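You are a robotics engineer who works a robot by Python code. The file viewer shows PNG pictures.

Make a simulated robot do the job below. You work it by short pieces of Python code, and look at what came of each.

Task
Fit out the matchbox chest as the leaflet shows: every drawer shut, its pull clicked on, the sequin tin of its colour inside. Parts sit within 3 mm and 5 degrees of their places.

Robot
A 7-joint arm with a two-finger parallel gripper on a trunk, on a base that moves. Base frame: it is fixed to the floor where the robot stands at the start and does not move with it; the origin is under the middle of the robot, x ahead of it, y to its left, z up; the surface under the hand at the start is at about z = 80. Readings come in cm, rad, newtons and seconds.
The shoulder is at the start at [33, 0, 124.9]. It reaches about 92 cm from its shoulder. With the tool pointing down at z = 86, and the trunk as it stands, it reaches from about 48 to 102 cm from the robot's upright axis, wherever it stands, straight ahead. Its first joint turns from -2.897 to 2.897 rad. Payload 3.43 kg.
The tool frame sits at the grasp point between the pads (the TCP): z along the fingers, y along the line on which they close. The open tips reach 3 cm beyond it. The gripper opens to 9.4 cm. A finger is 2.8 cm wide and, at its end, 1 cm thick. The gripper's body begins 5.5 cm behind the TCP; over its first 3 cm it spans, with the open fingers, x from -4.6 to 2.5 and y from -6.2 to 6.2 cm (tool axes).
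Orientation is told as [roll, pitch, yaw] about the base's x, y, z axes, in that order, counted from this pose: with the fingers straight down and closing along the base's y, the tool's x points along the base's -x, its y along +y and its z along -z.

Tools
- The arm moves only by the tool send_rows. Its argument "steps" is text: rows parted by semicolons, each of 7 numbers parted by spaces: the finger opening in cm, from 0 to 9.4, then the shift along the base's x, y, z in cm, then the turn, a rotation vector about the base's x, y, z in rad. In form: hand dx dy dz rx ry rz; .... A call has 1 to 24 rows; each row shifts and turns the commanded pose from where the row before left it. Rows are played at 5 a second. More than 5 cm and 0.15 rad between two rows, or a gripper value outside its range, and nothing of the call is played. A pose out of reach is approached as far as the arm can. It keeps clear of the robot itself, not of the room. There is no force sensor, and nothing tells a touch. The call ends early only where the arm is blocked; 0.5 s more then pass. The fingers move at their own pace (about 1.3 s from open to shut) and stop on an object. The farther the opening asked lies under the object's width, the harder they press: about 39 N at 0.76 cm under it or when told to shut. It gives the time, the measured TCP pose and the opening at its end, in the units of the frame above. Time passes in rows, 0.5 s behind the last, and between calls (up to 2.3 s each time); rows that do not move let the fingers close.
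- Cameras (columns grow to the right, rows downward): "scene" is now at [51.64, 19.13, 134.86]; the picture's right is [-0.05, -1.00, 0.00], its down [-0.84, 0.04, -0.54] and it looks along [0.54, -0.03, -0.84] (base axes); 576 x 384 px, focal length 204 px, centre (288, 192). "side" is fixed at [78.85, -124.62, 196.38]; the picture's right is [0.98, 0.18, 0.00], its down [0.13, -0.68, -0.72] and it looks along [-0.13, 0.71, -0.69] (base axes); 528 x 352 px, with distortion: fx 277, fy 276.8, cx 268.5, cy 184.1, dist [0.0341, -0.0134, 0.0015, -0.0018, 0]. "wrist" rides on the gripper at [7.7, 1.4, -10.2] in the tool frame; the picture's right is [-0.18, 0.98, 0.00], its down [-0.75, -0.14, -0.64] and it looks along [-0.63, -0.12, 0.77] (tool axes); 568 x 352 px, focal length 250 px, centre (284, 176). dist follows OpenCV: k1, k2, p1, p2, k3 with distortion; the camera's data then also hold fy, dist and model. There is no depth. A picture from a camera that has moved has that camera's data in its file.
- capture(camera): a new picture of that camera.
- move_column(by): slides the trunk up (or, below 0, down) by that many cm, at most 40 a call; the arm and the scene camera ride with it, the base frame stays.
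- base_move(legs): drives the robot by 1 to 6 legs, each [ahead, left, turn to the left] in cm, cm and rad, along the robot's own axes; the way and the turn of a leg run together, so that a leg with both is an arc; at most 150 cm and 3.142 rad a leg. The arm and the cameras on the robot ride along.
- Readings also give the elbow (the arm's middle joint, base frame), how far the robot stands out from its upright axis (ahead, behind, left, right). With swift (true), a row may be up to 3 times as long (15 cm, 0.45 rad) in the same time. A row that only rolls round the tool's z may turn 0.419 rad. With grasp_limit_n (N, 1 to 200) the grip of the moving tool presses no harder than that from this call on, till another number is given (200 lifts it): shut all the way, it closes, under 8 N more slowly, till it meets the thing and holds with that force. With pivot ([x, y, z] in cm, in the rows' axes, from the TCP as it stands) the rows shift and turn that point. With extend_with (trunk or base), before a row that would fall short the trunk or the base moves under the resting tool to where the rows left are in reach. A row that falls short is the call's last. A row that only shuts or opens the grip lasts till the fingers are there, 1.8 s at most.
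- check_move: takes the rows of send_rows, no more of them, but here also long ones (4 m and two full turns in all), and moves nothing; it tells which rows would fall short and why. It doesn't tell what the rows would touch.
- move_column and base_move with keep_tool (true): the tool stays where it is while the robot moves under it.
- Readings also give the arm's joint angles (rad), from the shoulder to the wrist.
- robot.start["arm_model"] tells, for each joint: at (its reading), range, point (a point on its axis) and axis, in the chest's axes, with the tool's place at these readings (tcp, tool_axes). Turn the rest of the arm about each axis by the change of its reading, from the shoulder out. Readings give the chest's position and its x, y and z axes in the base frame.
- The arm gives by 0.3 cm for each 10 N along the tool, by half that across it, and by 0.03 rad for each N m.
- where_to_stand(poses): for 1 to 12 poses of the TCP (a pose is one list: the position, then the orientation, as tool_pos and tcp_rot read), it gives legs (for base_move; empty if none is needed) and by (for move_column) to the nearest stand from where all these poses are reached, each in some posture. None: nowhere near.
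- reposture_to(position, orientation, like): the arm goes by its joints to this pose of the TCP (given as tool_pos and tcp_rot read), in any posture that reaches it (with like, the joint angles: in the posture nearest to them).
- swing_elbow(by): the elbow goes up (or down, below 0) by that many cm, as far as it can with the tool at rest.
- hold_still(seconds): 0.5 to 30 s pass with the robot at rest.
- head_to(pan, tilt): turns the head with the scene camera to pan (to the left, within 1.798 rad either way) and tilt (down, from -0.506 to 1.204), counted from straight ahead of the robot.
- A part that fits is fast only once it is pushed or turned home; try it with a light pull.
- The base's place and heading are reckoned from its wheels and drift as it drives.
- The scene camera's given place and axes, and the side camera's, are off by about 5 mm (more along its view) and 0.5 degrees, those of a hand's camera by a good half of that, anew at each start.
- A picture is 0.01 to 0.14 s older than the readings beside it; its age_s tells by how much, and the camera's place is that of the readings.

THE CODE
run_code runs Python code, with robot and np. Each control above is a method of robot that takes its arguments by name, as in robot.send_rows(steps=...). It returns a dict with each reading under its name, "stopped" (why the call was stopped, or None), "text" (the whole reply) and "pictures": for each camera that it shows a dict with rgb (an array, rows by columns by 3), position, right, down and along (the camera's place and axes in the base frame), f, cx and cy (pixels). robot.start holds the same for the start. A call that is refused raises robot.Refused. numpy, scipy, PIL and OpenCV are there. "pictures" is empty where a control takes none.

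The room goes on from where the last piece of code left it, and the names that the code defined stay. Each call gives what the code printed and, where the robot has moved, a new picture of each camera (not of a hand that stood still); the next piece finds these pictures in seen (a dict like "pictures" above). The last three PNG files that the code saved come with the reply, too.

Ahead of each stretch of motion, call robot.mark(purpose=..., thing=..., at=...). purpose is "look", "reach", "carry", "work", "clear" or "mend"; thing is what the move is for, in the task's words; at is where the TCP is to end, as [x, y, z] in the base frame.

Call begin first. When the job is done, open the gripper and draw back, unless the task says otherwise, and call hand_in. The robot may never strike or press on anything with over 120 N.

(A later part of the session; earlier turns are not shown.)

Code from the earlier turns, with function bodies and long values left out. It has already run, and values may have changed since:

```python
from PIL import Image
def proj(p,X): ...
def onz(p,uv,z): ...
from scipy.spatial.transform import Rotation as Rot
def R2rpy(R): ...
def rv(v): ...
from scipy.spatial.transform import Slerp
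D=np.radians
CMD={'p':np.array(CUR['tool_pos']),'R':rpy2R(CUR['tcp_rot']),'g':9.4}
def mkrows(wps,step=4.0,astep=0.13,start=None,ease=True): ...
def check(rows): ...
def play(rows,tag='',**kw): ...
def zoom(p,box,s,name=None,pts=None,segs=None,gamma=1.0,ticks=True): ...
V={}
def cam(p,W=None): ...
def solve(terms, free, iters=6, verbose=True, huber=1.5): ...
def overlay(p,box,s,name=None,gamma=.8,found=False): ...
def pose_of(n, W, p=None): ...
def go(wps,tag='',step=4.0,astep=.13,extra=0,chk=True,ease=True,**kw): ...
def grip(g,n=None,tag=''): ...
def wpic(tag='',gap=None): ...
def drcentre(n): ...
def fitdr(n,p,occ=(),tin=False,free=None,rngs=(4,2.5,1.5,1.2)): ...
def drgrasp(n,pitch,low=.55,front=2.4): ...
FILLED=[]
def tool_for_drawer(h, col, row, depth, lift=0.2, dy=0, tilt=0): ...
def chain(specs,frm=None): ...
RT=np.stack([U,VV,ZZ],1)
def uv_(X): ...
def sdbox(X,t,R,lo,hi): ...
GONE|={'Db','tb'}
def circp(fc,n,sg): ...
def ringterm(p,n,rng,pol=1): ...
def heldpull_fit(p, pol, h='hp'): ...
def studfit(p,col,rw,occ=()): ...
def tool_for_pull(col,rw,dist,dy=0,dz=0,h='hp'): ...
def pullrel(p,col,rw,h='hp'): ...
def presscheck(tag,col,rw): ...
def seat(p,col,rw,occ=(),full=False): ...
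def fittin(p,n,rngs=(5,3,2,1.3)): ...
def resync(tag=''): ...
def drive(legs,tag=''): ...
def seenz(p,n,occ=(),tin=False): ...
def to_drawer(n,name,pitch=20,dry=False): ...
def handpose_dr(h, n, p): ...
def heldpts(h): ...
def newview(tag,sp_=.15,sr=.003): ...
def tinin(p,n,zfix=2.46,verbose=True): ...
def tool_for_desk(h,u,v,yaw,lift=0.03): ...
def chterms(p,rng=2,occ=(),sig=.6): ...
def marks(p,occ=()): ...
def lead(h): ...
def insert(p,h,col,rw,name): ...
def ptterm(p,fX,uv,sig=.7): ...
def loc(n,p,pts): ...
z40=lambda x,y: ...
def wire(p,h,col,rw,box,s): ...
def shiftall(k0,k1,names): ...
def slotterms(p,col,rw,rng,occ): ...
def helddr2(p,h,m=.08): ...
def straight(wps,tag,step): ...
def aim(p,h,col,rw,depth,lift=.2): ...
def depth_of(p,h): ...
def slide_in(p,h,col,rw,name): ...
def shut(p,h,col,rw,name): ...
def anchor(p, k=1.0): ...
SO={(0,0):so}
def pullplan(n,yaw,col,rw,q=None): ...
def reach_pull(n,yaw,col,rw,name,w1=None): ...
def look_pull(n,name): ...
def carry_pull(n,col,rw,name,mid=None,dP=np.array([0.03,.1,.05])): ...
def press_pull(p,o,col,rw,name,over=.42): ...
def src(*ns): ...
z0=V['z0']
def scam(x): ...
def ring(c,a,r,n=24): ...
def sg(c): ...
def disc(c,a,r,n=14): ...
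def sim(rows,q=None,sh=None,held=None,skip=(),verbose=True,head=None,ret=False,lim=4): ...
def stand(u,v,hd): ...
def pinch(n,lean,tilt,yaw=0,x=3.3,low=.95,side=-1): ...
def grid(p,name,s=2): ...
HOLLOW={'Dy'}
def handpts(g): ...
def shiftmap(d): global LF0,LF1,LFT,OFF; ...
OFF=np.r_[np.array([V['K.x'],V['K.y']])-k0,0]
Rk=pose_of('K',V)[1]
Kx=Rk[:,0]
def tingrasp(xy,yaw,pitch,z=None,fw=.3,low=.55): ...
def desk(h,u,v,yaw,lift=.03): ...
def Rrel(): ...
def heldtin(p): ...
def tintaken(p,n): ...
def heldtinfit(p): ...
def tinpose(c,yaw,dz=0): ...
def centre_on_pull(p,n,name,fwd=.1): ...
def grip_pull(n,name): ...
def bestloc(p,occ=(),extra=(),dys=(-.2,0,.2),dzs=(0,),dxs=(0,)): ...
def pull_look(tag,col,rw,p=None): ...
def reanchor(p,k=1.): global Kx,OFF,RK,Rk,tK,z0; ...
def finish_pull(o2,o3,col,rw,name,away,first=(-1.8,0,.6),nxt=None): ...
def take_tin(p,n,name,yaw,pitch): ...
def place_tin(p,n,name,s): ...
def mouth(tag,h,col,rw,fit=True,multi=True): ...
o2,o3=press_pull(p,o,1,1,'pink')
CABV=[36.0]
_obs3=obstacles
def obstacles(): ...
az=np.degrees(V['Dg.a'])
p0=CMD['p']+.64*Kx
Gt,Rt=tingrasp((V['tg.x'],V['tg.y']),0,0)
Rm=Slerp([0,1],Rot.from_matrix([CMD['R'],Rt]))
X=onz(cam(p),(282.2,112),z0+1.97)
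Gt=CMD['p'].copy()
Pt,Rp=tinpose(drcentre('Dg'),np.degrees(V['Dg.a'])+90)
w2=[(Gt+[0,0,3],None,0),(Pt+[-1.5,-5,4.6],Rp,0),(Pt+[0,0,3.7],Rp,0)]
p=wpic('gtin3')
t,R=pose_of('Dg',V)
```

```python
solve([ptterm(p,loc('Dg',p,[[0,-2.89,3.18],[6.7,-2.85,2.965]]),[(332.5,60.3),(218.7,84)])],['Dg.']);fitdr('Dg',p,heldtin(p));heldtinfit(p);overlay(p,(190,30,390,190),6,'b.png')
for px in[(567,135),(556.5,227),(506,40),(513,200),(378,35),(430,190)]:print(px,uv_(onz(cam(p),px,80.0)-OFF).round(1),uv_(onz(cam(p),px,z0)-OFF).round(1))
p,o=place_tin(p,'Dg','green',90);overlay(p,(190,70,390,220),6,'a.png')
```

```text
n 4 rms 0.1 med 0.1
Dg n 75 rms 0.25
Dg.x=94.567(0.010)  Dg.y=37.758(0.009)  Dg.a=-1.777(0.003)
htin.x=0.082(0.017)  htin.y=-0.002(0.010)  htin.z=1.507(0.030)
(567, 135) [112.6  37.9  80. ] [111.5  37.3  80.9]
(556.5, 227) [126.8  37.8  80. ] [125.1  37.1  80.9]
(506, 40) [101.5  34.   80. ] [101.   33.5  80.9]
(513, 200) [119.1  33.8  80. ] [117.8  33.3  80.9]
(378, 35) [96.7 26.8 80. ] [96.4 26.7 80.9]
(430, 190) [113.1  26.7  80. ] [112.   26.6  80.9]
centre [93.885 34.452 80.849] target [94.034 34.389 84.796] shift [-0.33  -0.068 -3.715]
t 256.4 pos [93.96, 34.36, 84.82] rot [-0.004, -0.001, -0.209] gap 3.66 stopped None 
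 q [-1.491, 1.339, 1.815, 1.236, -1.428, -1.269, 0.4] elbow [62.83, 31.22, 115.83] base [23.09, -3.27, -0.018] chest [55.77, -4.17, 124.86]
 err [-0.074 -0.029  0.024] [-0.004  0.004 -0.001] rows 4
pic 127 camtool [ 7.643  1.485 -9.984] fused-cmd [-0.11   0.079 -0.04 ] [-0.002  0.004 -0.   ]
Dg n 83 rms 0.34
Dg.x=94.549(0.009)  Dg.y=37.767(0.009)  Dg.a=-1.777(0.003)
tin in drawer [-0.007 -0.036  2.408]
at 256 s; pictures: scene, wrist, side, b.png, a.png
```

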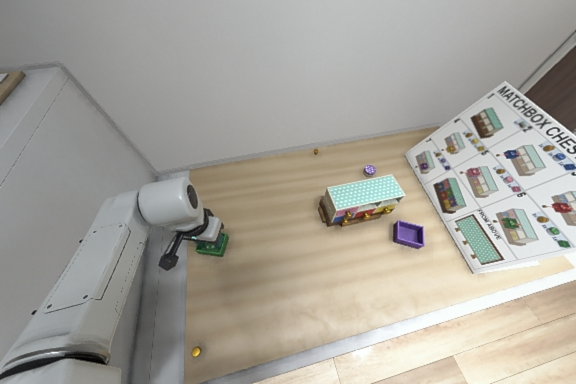

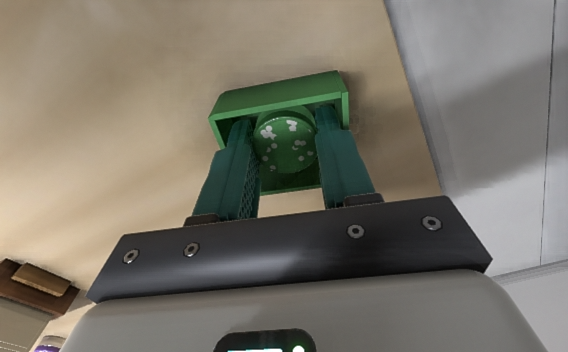

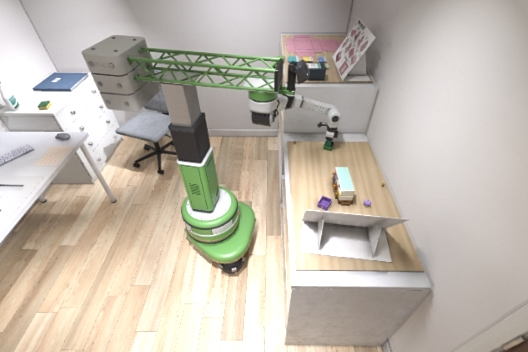

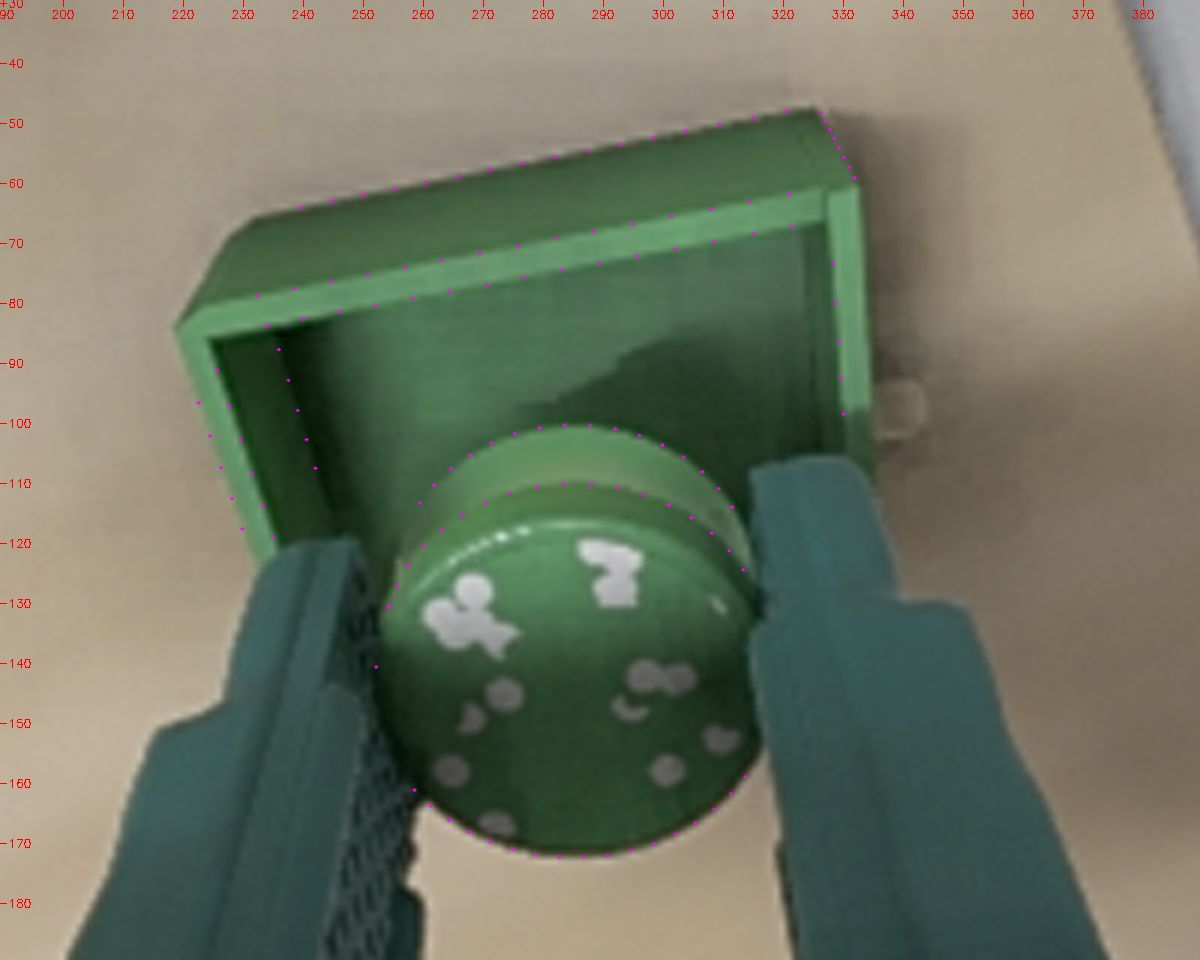

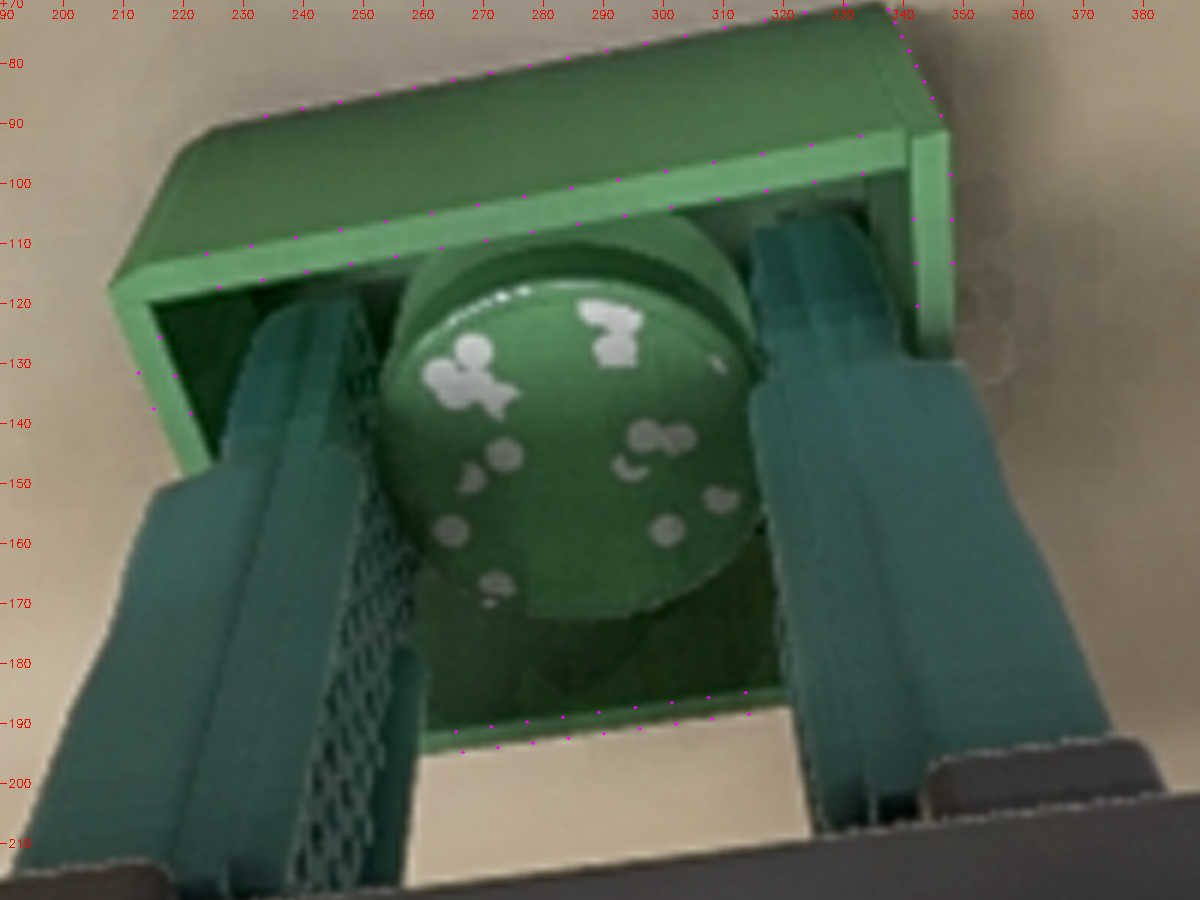

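```python
CABV[0]=37.5
G,RG=drgrasp('Dg',5);q,best,_,_=sim([dict(p=G,R=RG,g=7.4)],skip=['Dg'],ret=True);assert best[('housing','cabinet')][0]>1.8
robot.mark(purpose='clear',thing='green sequin tin',at=list(CMD['p']+[0,0,3.3]))
grip(4.0)
p=to_drawer('Dg','green',5)
```

```text
ik err 0.0000 q end [-1.43  1.33  1.81  1.04 -1.55 -1.3   2.14] min margin [1.43 0.83 0.76 1.01 1.31 0.71 0.86] elbow [ 64.  31. 115.]
   fingers/desk 0.5@0, housing/cabinet 2.2@0, fore/cabinet 2.7@0 | rows 1
t 257.0 pos [94.07, 34.47, 84.88] rot [-0.004, 0.001, -0.209] gap 3.97 stopped None 
 q [-1.489, 1.34, 1.813, 1.236, -1.428, -1.271, 0.4] elbow [62.83, 31.22, 115.83] base [23.09, -3.27, -0.018] chest [55.77, -4.17, 124.86]
 err [0.036 0.081 0.084] [-0.004  0.006 -0.001] rows 1
ik err 0.0002 q end [-1.43  1.32  1.79  1.04 -1.54 -1.3   2.14] min margin [1.36 0.75 0.77 1.01 1.3  0.65 0.86] elbow [ 64.  31. 115.]
   fingers/desk 0.5@16, housing/cabinet 2.2@16, fore/cabinet 2.6@14, cam/cabinet 3.8@11 | rows 17
t 260.8 pos [94.48, 36.94, 84.47] rot [-0.001, -0.086, -1.778] gap 7.42 stopped None 
 q [-1.447, 1.321, 1.785, 1.045, -1.529, -1.311, 2.14] elbow [64.34, 30.81, 114.84] base [23.09, -3.26, -0.018] chest [55.82, -4.24, 124.78]
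 err [ 0.083 -0.098 -0.07 ] [ 0.001  0.001 -0.001] rows 17
pic 128 camtool [  7.662   1.277 -10.167] fused-cmd [-0.07   0.018 -0.025] [ 0.001 -0.    -0.001]
Dg n 95 rms 0.67
Dg.x=94.613(0.007)  Dg.y=37.762(0.008)  Dg.a=-1.778(0.003)
128 tin off centre [-0.06 -0.03] top 2.46 28 0.27
at 261 s; pictures: scene, wrist, side, a.png
```

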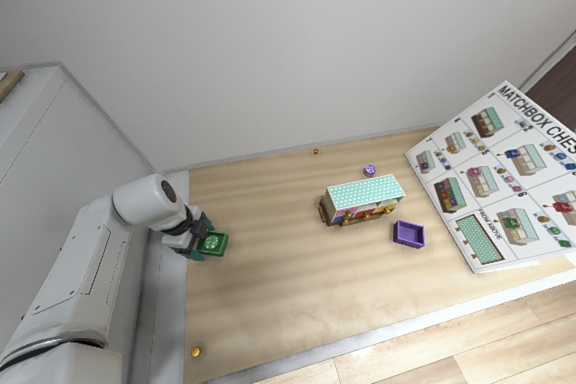

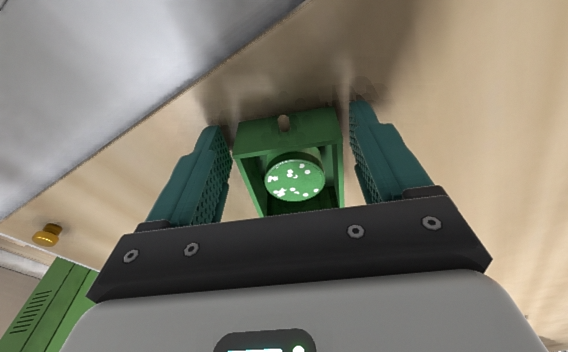

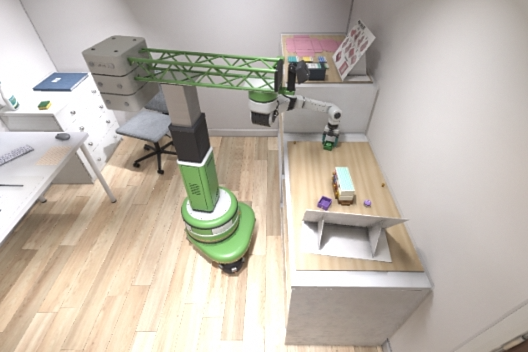

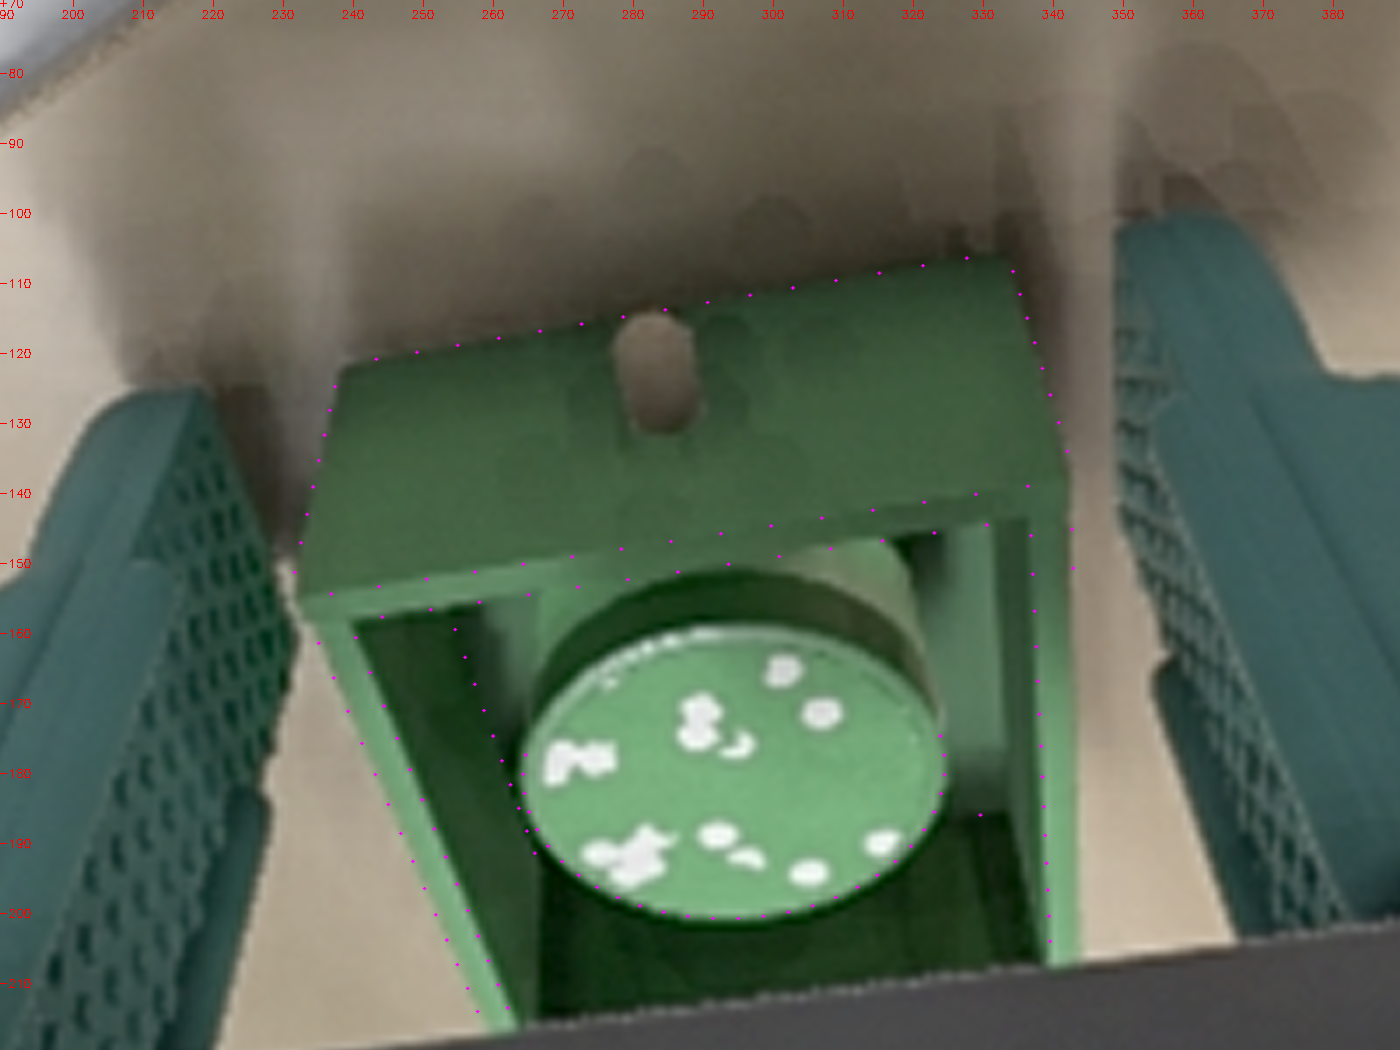

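```python
X=onz(cam(p),(45,238.5),z0+1.4);print('PE',X,V['PE.x'],V['PE.y'])
handpose_dr('hg','Dg',p);grip(0,14);GONE.add('Dg');p=wpic('gdr2');fitdr('hg',p,(),True,rngs=(2,1.5,1.2));tinin(p,'hg')
G=CMD['p'].copy();A,RA=tool_for_drawer('hg',0,1,-.45,lift=.22);A=A+Rk@[0,-.03,0]
Rm=Slerp([0,1],Rot.from_matrix([CMD['R'],RA]));print(Rk.T@(A-G))
wps=[(G+[0,-.6,1.8],Rm(.01).as_matrix(),0),(G+Rk@[-4,-14,5],Rm(.4).as_matrix(),0),(A+Rk@[-3.8,15,.6],Rm(.85).as_matrix(),0),(A+Rk@[-3.3,5,.3],RA,0),(A+Rk@[-2.3,.3,.05],RA,0)]
rows=mkrows(wps,2.7,.11);rows+=chain([(Rk@[1.0,-.3,-.05],0),(Rk@[.85,0,0],0),(Rk@[.45,0,0],0)],rows[-1])
q,best,_,Q=sim([dict(r,gap=5.8) for r in rows],held=heldpts('hg'),lim=4,ret=True);print(check(rows))
```

```text
PE [71.117 35.292 82.28 ] 71.18352392375667 35.28131631423088
hg.x=1.032(0.000)  hg.y=0.020(0.000)  hg.z=3.612(0.000)  hg.a=0.000(0.000)  hg.b=0.087(0.000)  hg.c=0.000(0.000)
t 262.8 pos [94.49, 36.87, 84.45] rot [-0.002, -0.088, -1.779] gap 5.75 stopped None 
 q [-1.447, 1.319, 1.784, 1.047, -1.529, -1.312, 2.14] elbow [64.34, 30.81, 114.84] base [23.09, -3.26, -0.018] chest [55.82, -4.24, 124.77]
 err [ 0.093 -0.168 -0.09 ] [-0.     0.002 -0.003] rows 1
pic 129 camtool [  7.714   1.324 -10.23 ] fused-cmd [-0.046 -0.022 -0.035] [ 0.001  0.001 -0.001]
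hg n 67 rms 0.62
hg.x=1.043(0.017)  hg.y=0.026(0.009)  hg.z=3.617(0.024)  hg.a=-0.001(0.002)  hg.b=0.089(0.003)  hg.c=0.001(0.002)
129 tin off centre [-0.03  0.01] top 2.47 29 0.35
[ -9.326 -45.258   6.889]
ik err 0.0003 q end [-0.96  1.12  1.63  2.07 -1.06 -1.7  -1.23] min margin [1.29 0.79 0.77 0.33 1.33 0.28 0.9 ] elbow [ 78.  21. 109.]
   held/chest 0.5@24, held/pull11 1.4@20, held/pull00 1.5@22, held/desk 1.6@0, held/pull10 2.2@20, fingers/desk 2.2@0, housing/cabinet 2.7@0, held/pull-10 2.9@23, fore/cabinet 3.1@0, fingers/pull11 3.1@24 | rows 25
every row is in reach
at 263 s; pictures: scene, wrist, side
```

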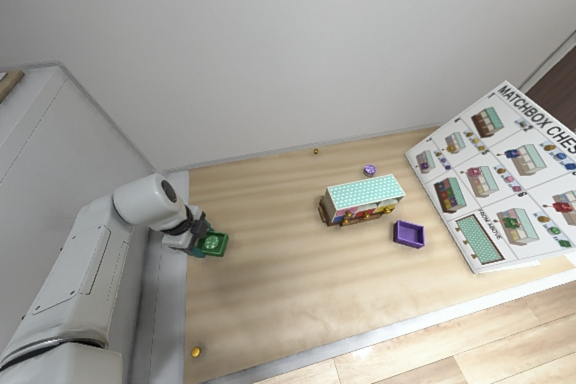

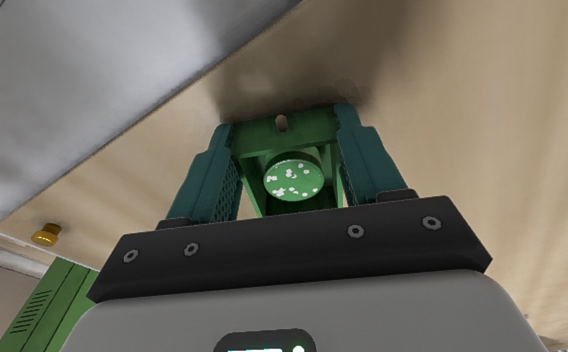

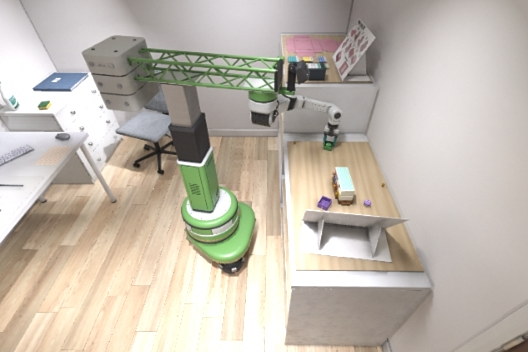

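```python
wps[-1]=(A+Rk@[-2.3,0,0],RA,0)
rows=mkrows(wps,2.42,.1);print(len(rows));assert len(rows)<=24
robot.mark(purpose='carry',thing='green drawer',at=list(A+4.4*Kx))
play(rows,'gmouth')
p=mouth('gmouth','hg',0,1);tinin(p,'hg');overlay(p,(110,60,460,250),4.2,'a.png',gamma=.7)
```

```text
25
Traceback (most recent call last):
  File "code144", line 3, in <module>
    rows=mkrows(wps,2.42,.1);print(len(rows));assert len(rows)<=24
                                                     ^^^^^^^^^^^^^
AssertionError
at 263 s; pictures: none, as the robot has not moved
```

```python
rows=mkrows(wps,2.52,.105);print(len(rows));assert len(rows)<=24
robot.mark(purpose='carry',thing='green drawer',at=list(A+4.4*Kx))
play(rows,'gmouth')
p=mouth('gmouth','hg',0,1);tinin(p,'hg');overlay(p,(110,60,460,250),4.2,'a.png',gamma=.7)
```

```text
24
t 268.7 pos [90.29, -9.56, 91.55] rot [-0.007, -0.086, 0.159] gap 5.75 stopped None 
 q [-0.986, 1.136, 1.66, 2.136, -1.073, -1.7, -1.297] elbow [77.78, 21.55, 108.82] base [23.09, -3.27, -0.018] chest [55.83, -4.18, 124.69]
 err [ 0.191 -0.069  0.121] [-0.007  0.002 -0.001] rows 24
pic 130 camtool [  7.821   1.338 -10.069] fused-cmd [0.089 0.001 0.05 ] [-0.005  0.002 -0.001]
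hg n 75 rms 0.68
hg.x=1.052(0.016)  hg.y=0.022(0.009)  hg.z=3.638(0.023)  hg.a=0.001(0.002)  hg.b=0.084(0.003)  hg.c=0.000(0.002)
[(np.int64(152), 154, np.float64(0.26)), (np.int64(152), 154, np.float64(0.26)), (np.int64(152), 154, np.float64(0.26))]
loc n 154 rms 0.26
v130.x=0.134(0.021)  v130.rx=-0.000(0.002)  v130.y=0.017(0.029)  v130.ry=-0.000(0.002)  v130.z=0.049(0.031)  v130.rz=0.002(0.001)
slot pts 0 
back [-2.544 -0.058  0.314]
front [-9.3   -0.071  0.301]
ang (yaw,pitch,roll deg) [ 0.109 -0.113 -0.324]
cmd-seen [-0.223  0.018 -0.099]
130 tin off centre [-0.03 -0.02] top 2.47 26 0.72
at 269 s; pictures: scene, wrist, side, a.png
```

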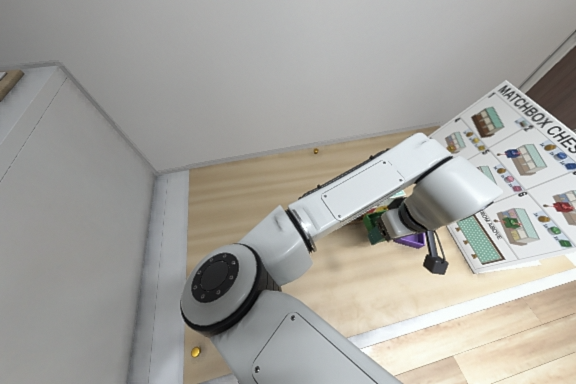

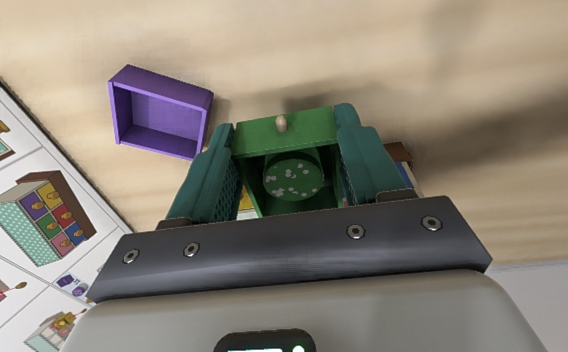

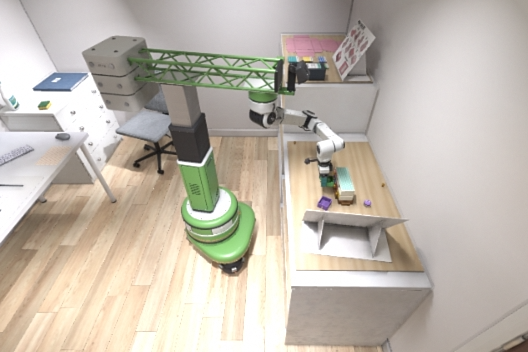

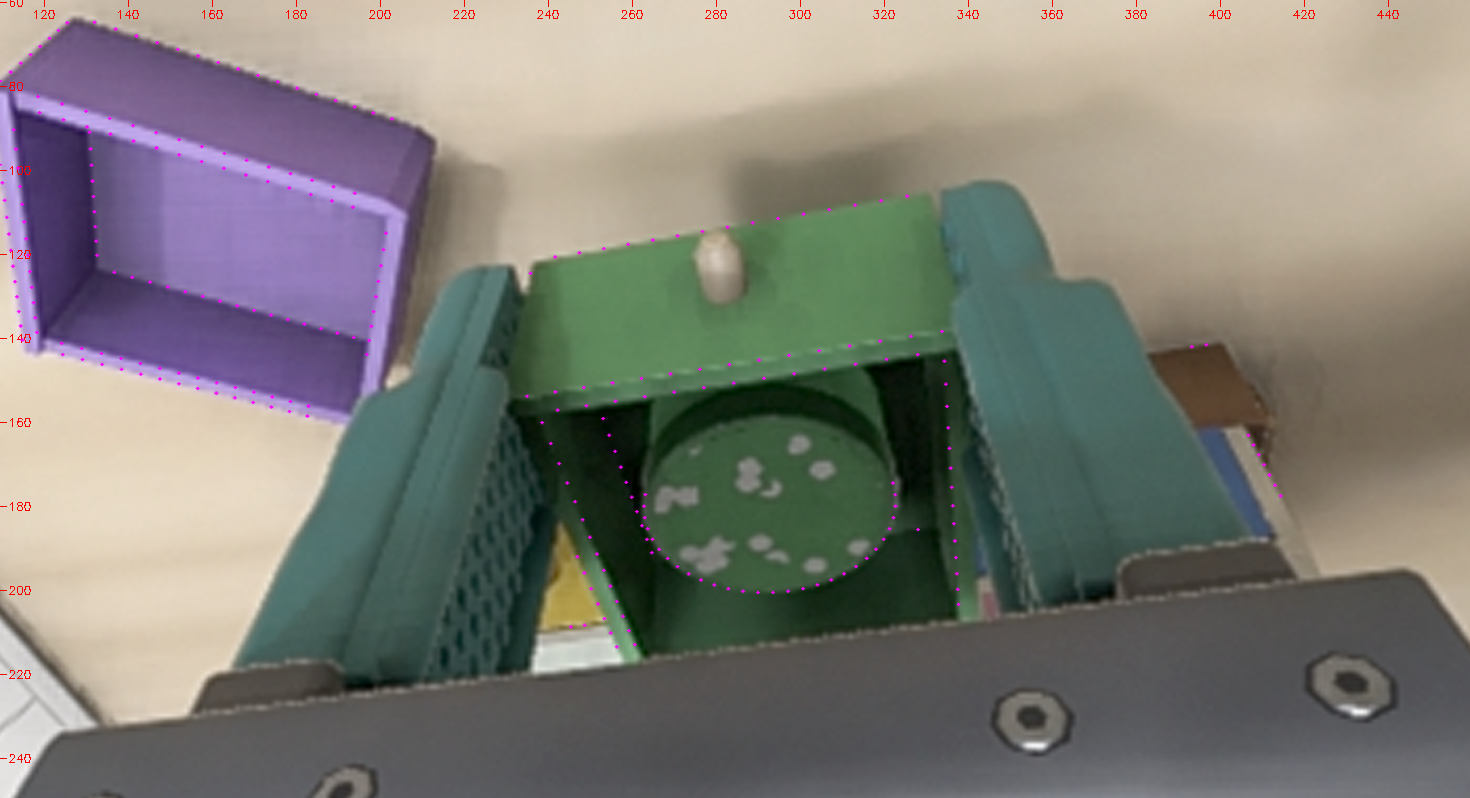

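```python
a=aim(p,'hg',0,1,-.3,.22);d=a[0]-CMD['p'];print(Rk.T@d)
rows=mkrows([a],.8);play(rows,'gmouth2')
p=mouth('gmouth2','hg',0,1,fit=False);overlay(p,(110,60,460,250),4.2,'a.png',gamma=.7);Image.fromarray(wire(p,'hg',0,1,(220,140,370,235),9)).save('b.png')
```

```text
[ 2.252  0.048 -0.082]
t 270.0 pos [92.38, -9.14, 91.58] rot [0.001, -0.087, 0.16] gap 5.75 stopped None 
 q [-0.963, 1.159, 1.644, 2.066, -1.089, -1.677, -1.255] elbow [78.59, 21.44, 109.43] base [23.09, -3.27, -0.018] chest [55.93, -4.17, 124.78]
 err [ 0.065 -0.054  0.233] [-0.004 -0.001  0.002] rows 4
pic 131 camtool [  7.802   1.384 -10.004] fused-cmd [0.054 0.025 0.115] [-0.002 -0.     0.001]
[(np.int64(193), 193, np.float64(0.2)), (np.int64(193), 193, np.float64(0.2)), (np.int64(193), 193, np.float64(0.2))]
loc n 193 rms 0.2
v131.x=0.131(0.017)  v131.rx=-0.000(0.002)  v131.y=0.009(0.023)  v131.ry=-0.001(0.002)  v131.z=0.004(0.021)  v131.rz=0.002(0.001)
slot pts 0 
back [-0.322  0.049  0.259]
front [-7.078  0.031  0.237]
ang (yaw,pitch,roll deg) [ 0.15  -0.187  0.174]
cmd-seen [-0.188 -0.004 -0.119]
at 270 s; pictures: scene, wrist, side, a.png, b.png
```

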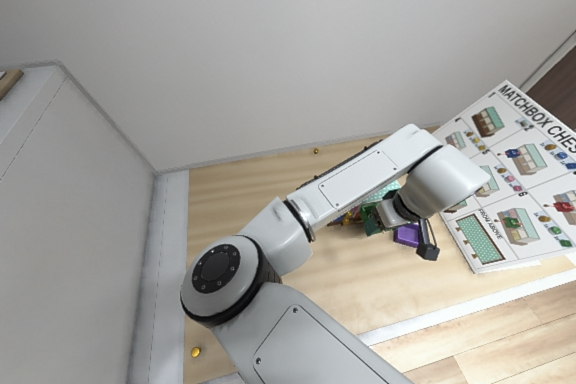

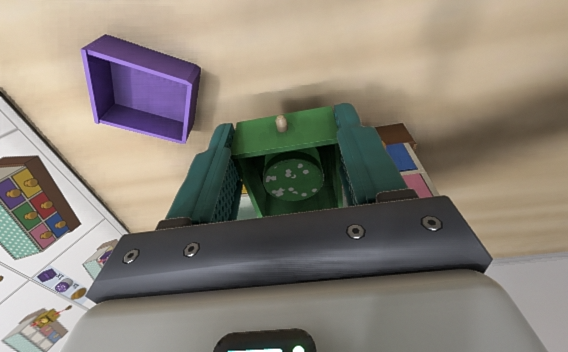

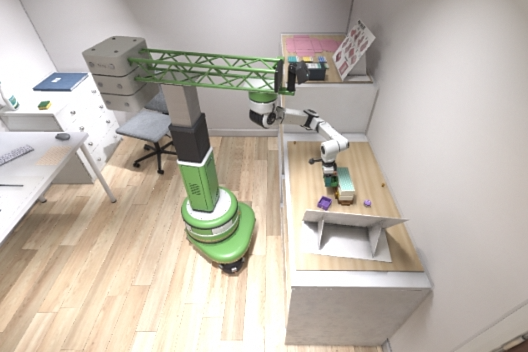

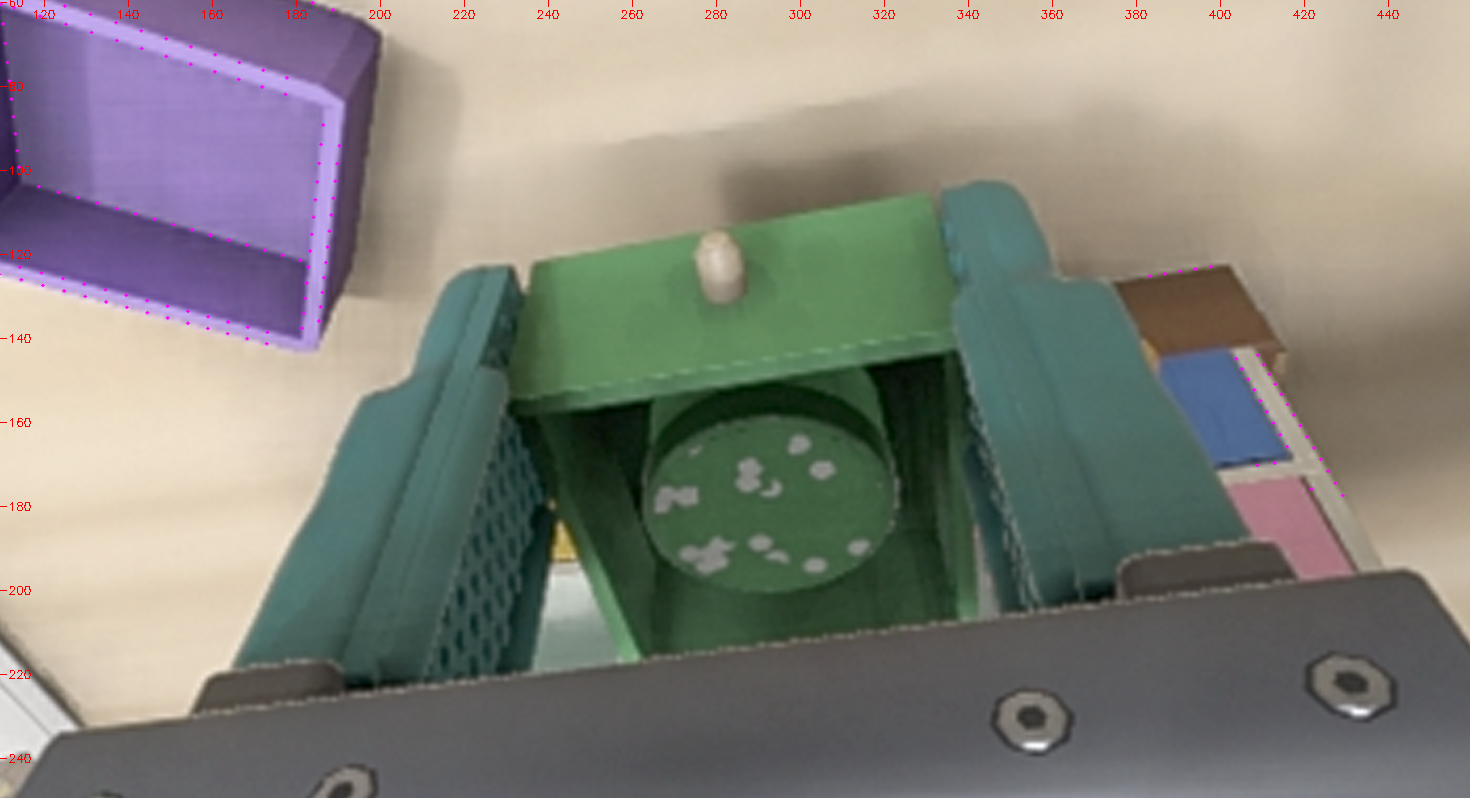

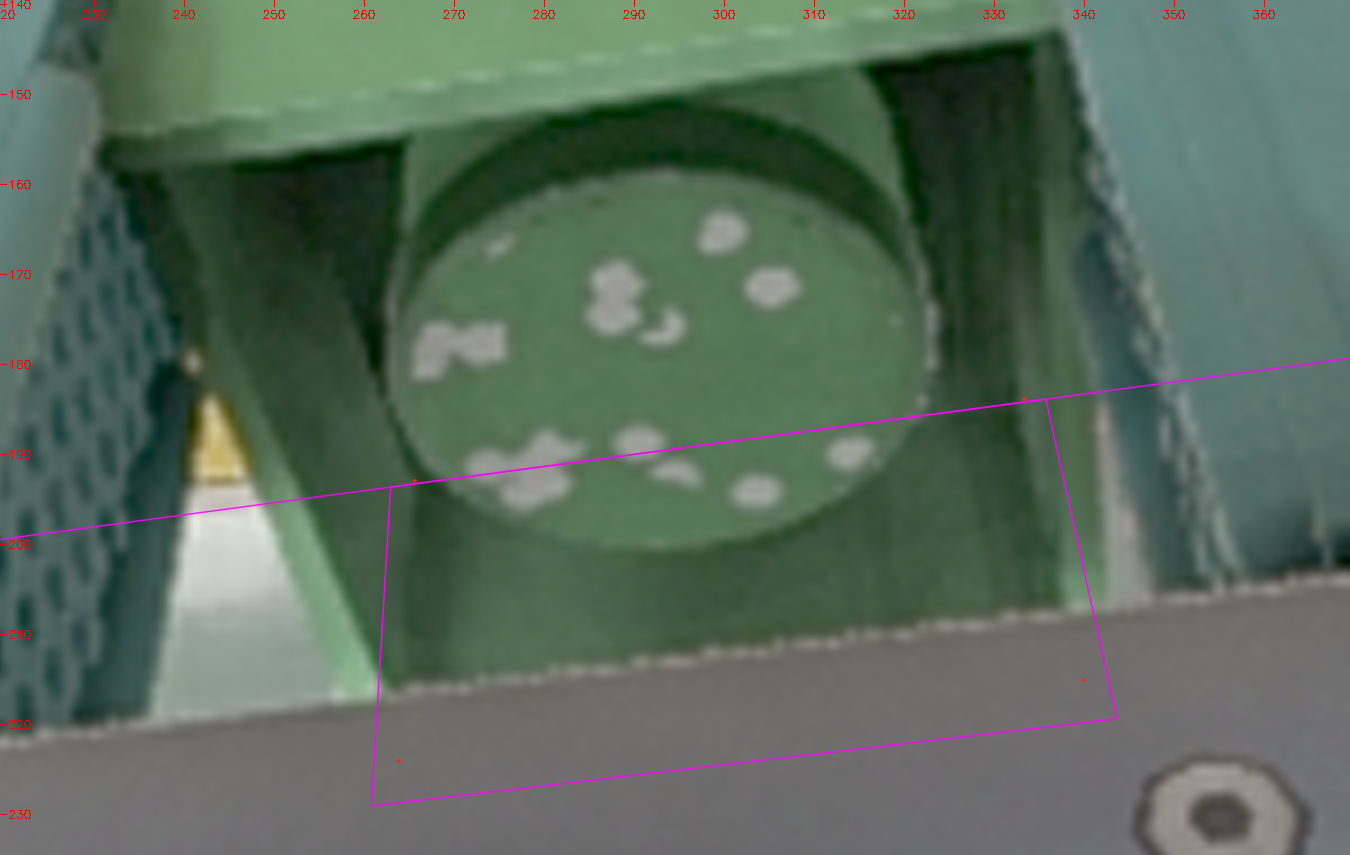

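```python
robot.mark(purpose='work',thing='green drawer',at=list(CMD['p']+4.3*Kx))
play(chain([(Rk@[.3,-.04,-.05],0),(Rk@[.25,0,0],0),(Rk@[.15,0,0],0)]),'gmouth3')
p=mouth('gmouth3','hg',0,1,fit=False);Image.fromarray(wire(p,'hg',0,1,(220,140,370,235),9)).save('b.png')
```

```text
t 270.9 pos [93.16, -9.05, 91.36] rot [0.001, -0.087, 0.161] gap 5.75 stopped None 
 q [-0.958, 1.161, 1.637, 2.042, -1.091, -1.672, -1.237] elbow [78.78, 21.35, 109.78] base [23.09, -3.27, -0.018] chest [55.93, -4.17, 124.78]
 err [ 0.148 -0.036  0.063] [-0.004 -0.001  0.003] rows 3
pic 132 camtool [  7.765   1.439 -10.091] fused-cmd [0.104 0.062 0.058] [-0.003 -0.     0.003]
[(np.int64(155), 162, np.float64(0.48)), (np.int64(200), 201, np.float64(0.21)), (np.int64(200), 201, np.float64(0.21))]
loc n 201 rms 0.21
v132.x=0.133(0.016)  v132.rx=0.001(0.001)  v132.y=0.031(0.022)  v132.ry=-0.001(0.002)  v132.z=0.021(0.018)  v132.rz=0.001(0.001)
slot pts 0 
back [0.438 0.063 0.17 ]
front [-6.318  0.039  0.147]
ang (yaw,pitch,roll deg) [ 0.207 -0.196  0.139]
cmd-seen [-0.248 -0.055 -0.079]
at 271 s; pictures: scene, wrist, side, b.png
```

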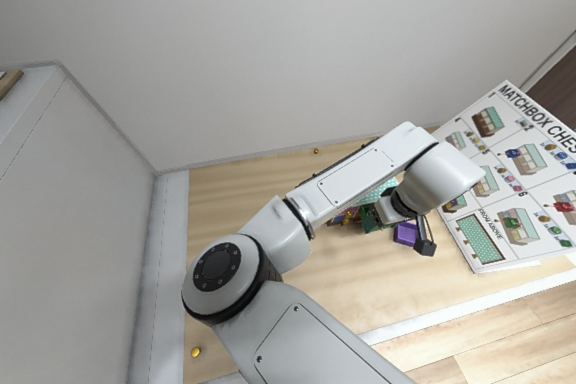

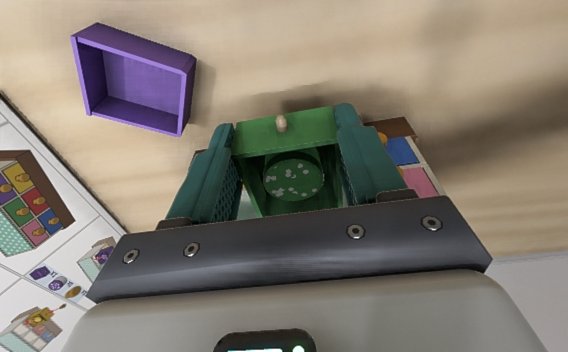

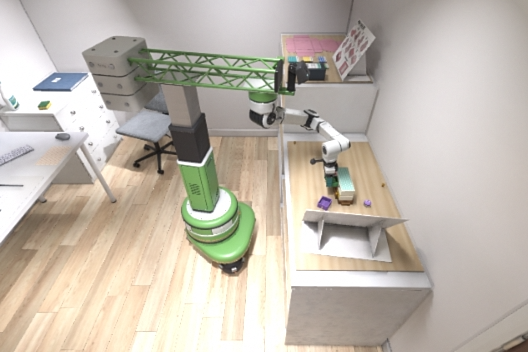

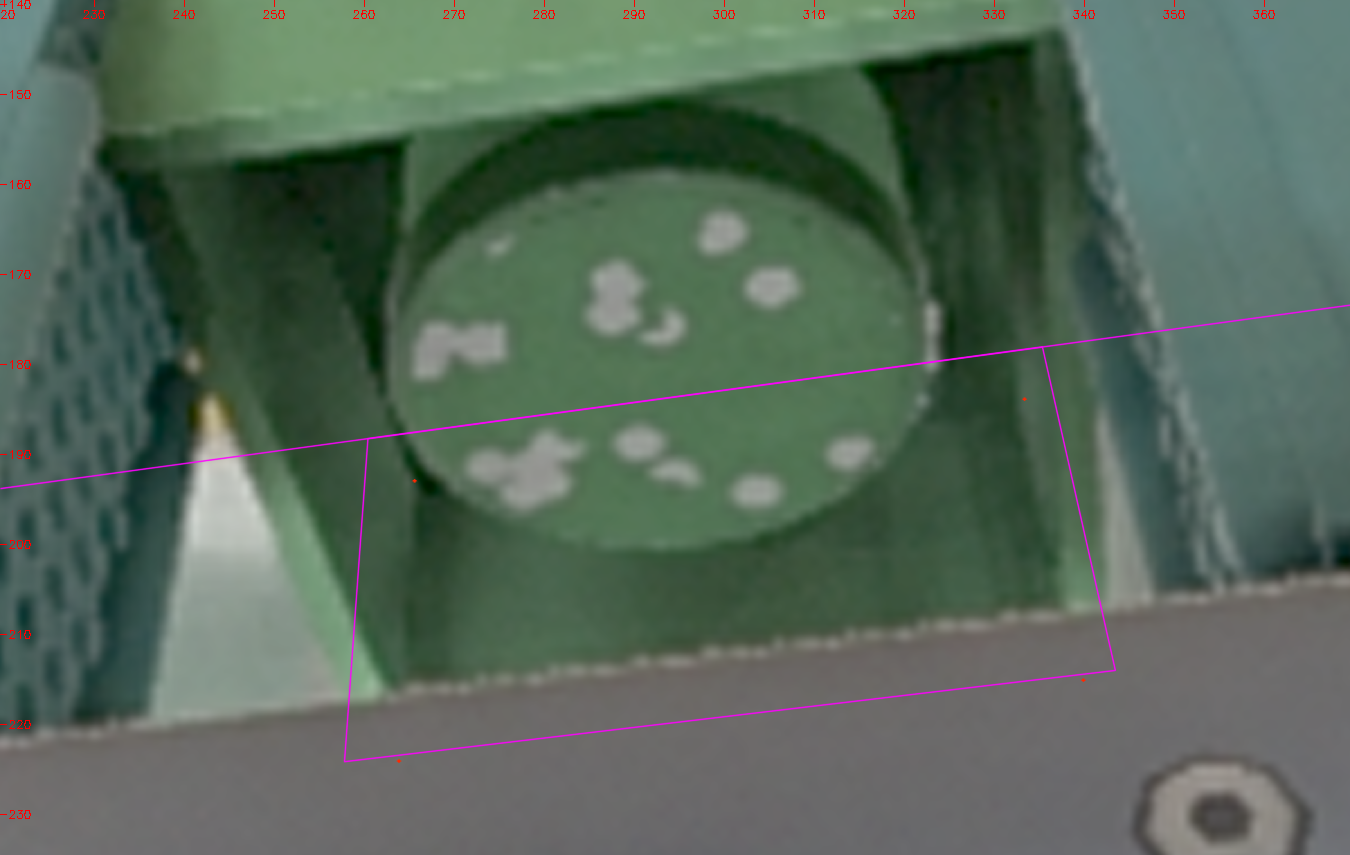

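```python
reanchor(p)
p=slide_in(p,'hg',0,1,'green')
def shut2(p,h,col,rw,name,dpitch):
    ld=lead(h);d=depth_of(p,h);back=ld[0]+.45;fw=.45+V['dr.L']-d
    c0=CMD['p']+CMD['R']@[-1.4,0,3];R1=rv(-Rk[:,1]*D(dpitch))@CMD['R'];P1=c0-Kx*back+[0,0,.5]-R1@[-1.4,0,3]
    r=chain([((0,0,0),6.5)]);r+=mkrows([(P1,R1,6.5)],1.4,.07,start=r[-1])
    r+=chain([((0,0,0),3.3)]+[(Kx*fw*w,3.3) for w in(.13,.18,.21,.2,.15,.08,.05)],r[-1])
    sim(r,lim=1.5);print('pitch',R2rpy(R1))
    robot.mark(purpose='work',thing=name+' drawer',at=list(r[-1]['p']))
    play(r,name+'shut')
    FILLED.append((col,rw));p=newview(name+'shut',.15,.002);bestloc(p,(),marks(p));so=studfit(p,col,rw);overlay(p,(200,80,400,220),7,'a.png',gamma=.7);return p,so
assert R2rpy(rv(-Rk[:,1]*D(9))@CMD['R'])[1]<-.2
p,so=shut2(p,'hg',0,1,'green',9);SO[(0,1)]=so
```

```text
K.x=98.636(0.011)  K.y=-8.078(0.011)  K.a=0.159(0.002)
z0=80.859(0.048)
t 272.5 pos [96.77, -8.66, 91.36] rot [0.001, -0.087, 0.16] gap 5.75 stopped None 
 q [-0.923, 1.169, 1.6, 1.927, -1.101, -1.648, -1.152] elbow [79.7, 20.23, 110.25] base [23.09, -3.27, -0.018] chest [55.93, -4.17, 124.78]
 err [ 0.191 -0.217  0.133] [-0.004 -0.001  0.002] rows 6
pic 133 camtool [  7.709   1.574 -10.127] fused-cmd [0.125 0.002 0.095] [-0.002  0.     0.002]
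loc n 218 rms 0.48
v133.x=-0.069(0.008)  v133.rx=0.004(0.001)  v133.y=-0.054(0.015)  v133.ry=-0.001(0.001)  v133.z=-0.009(0.009)  v133.rz=0.000(0.001)
back [ 3.984 -0.033  0.127]
front [-2.772 -0.05   0.106]
ang (yaw,pitch,roll deg) [ 0.142 -0.184  0.38 ]
cmd-seen [-0.047  0.06  -0.086]
ik err 0.0002 q end [-0.94  1.17  1.64  2.05 -0.95 -1.62 -1.23] min margin [1.89 0.99 0.89 0.42 1.77 0.35 1.7 ] elbow [ 79.  21. 110.]
   fingers/chest 0.1@12, fingers/pull11 1.0@0 | rows 13
pitch [ 0.005 -0.244  0.158]
t 278.2 pos [96.63, -8.58, 91.51] rot [0.004, -0.24, 0.162] gap 3.32 stopped None 
 q [-0.951, 1.183, 1.637, 2.039, -0.965, -1.611, -1.234] elbow [79.15, 21.39, 110.9] base [23.09, -3.27, -0.018] chest [55.75, -4.26, 124.96]
 err [ 0.096 -0.13   0.077] [-0.002  0.004  0.004] rows 13
pic 134 camtool [  7.705   1.556 -10.136] fused-cmd [0.049 0.023 0.088] [-0.001  0.004  0.003]
[(np.int64(248), 263, np.float64(0.56)), (np.int64(248), 263, np.float64(0.56)), (np.int64(248), 263, np.float64(0.56))]
loc n 263 rms 0.56
v134.x=-0.022(0.008)  v134.rx=0.002(0.001)  v134.y=-0.036(0.013)  v134.ry=-0.001(0.001)  v134.z=0.061(0.007)  v134.rz=-0.001(0.001)
drawer front vs slot [0.065 0.038 0.001] 27
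at 278 s; pictures: scene, wrist, side, b.png, a.png
```

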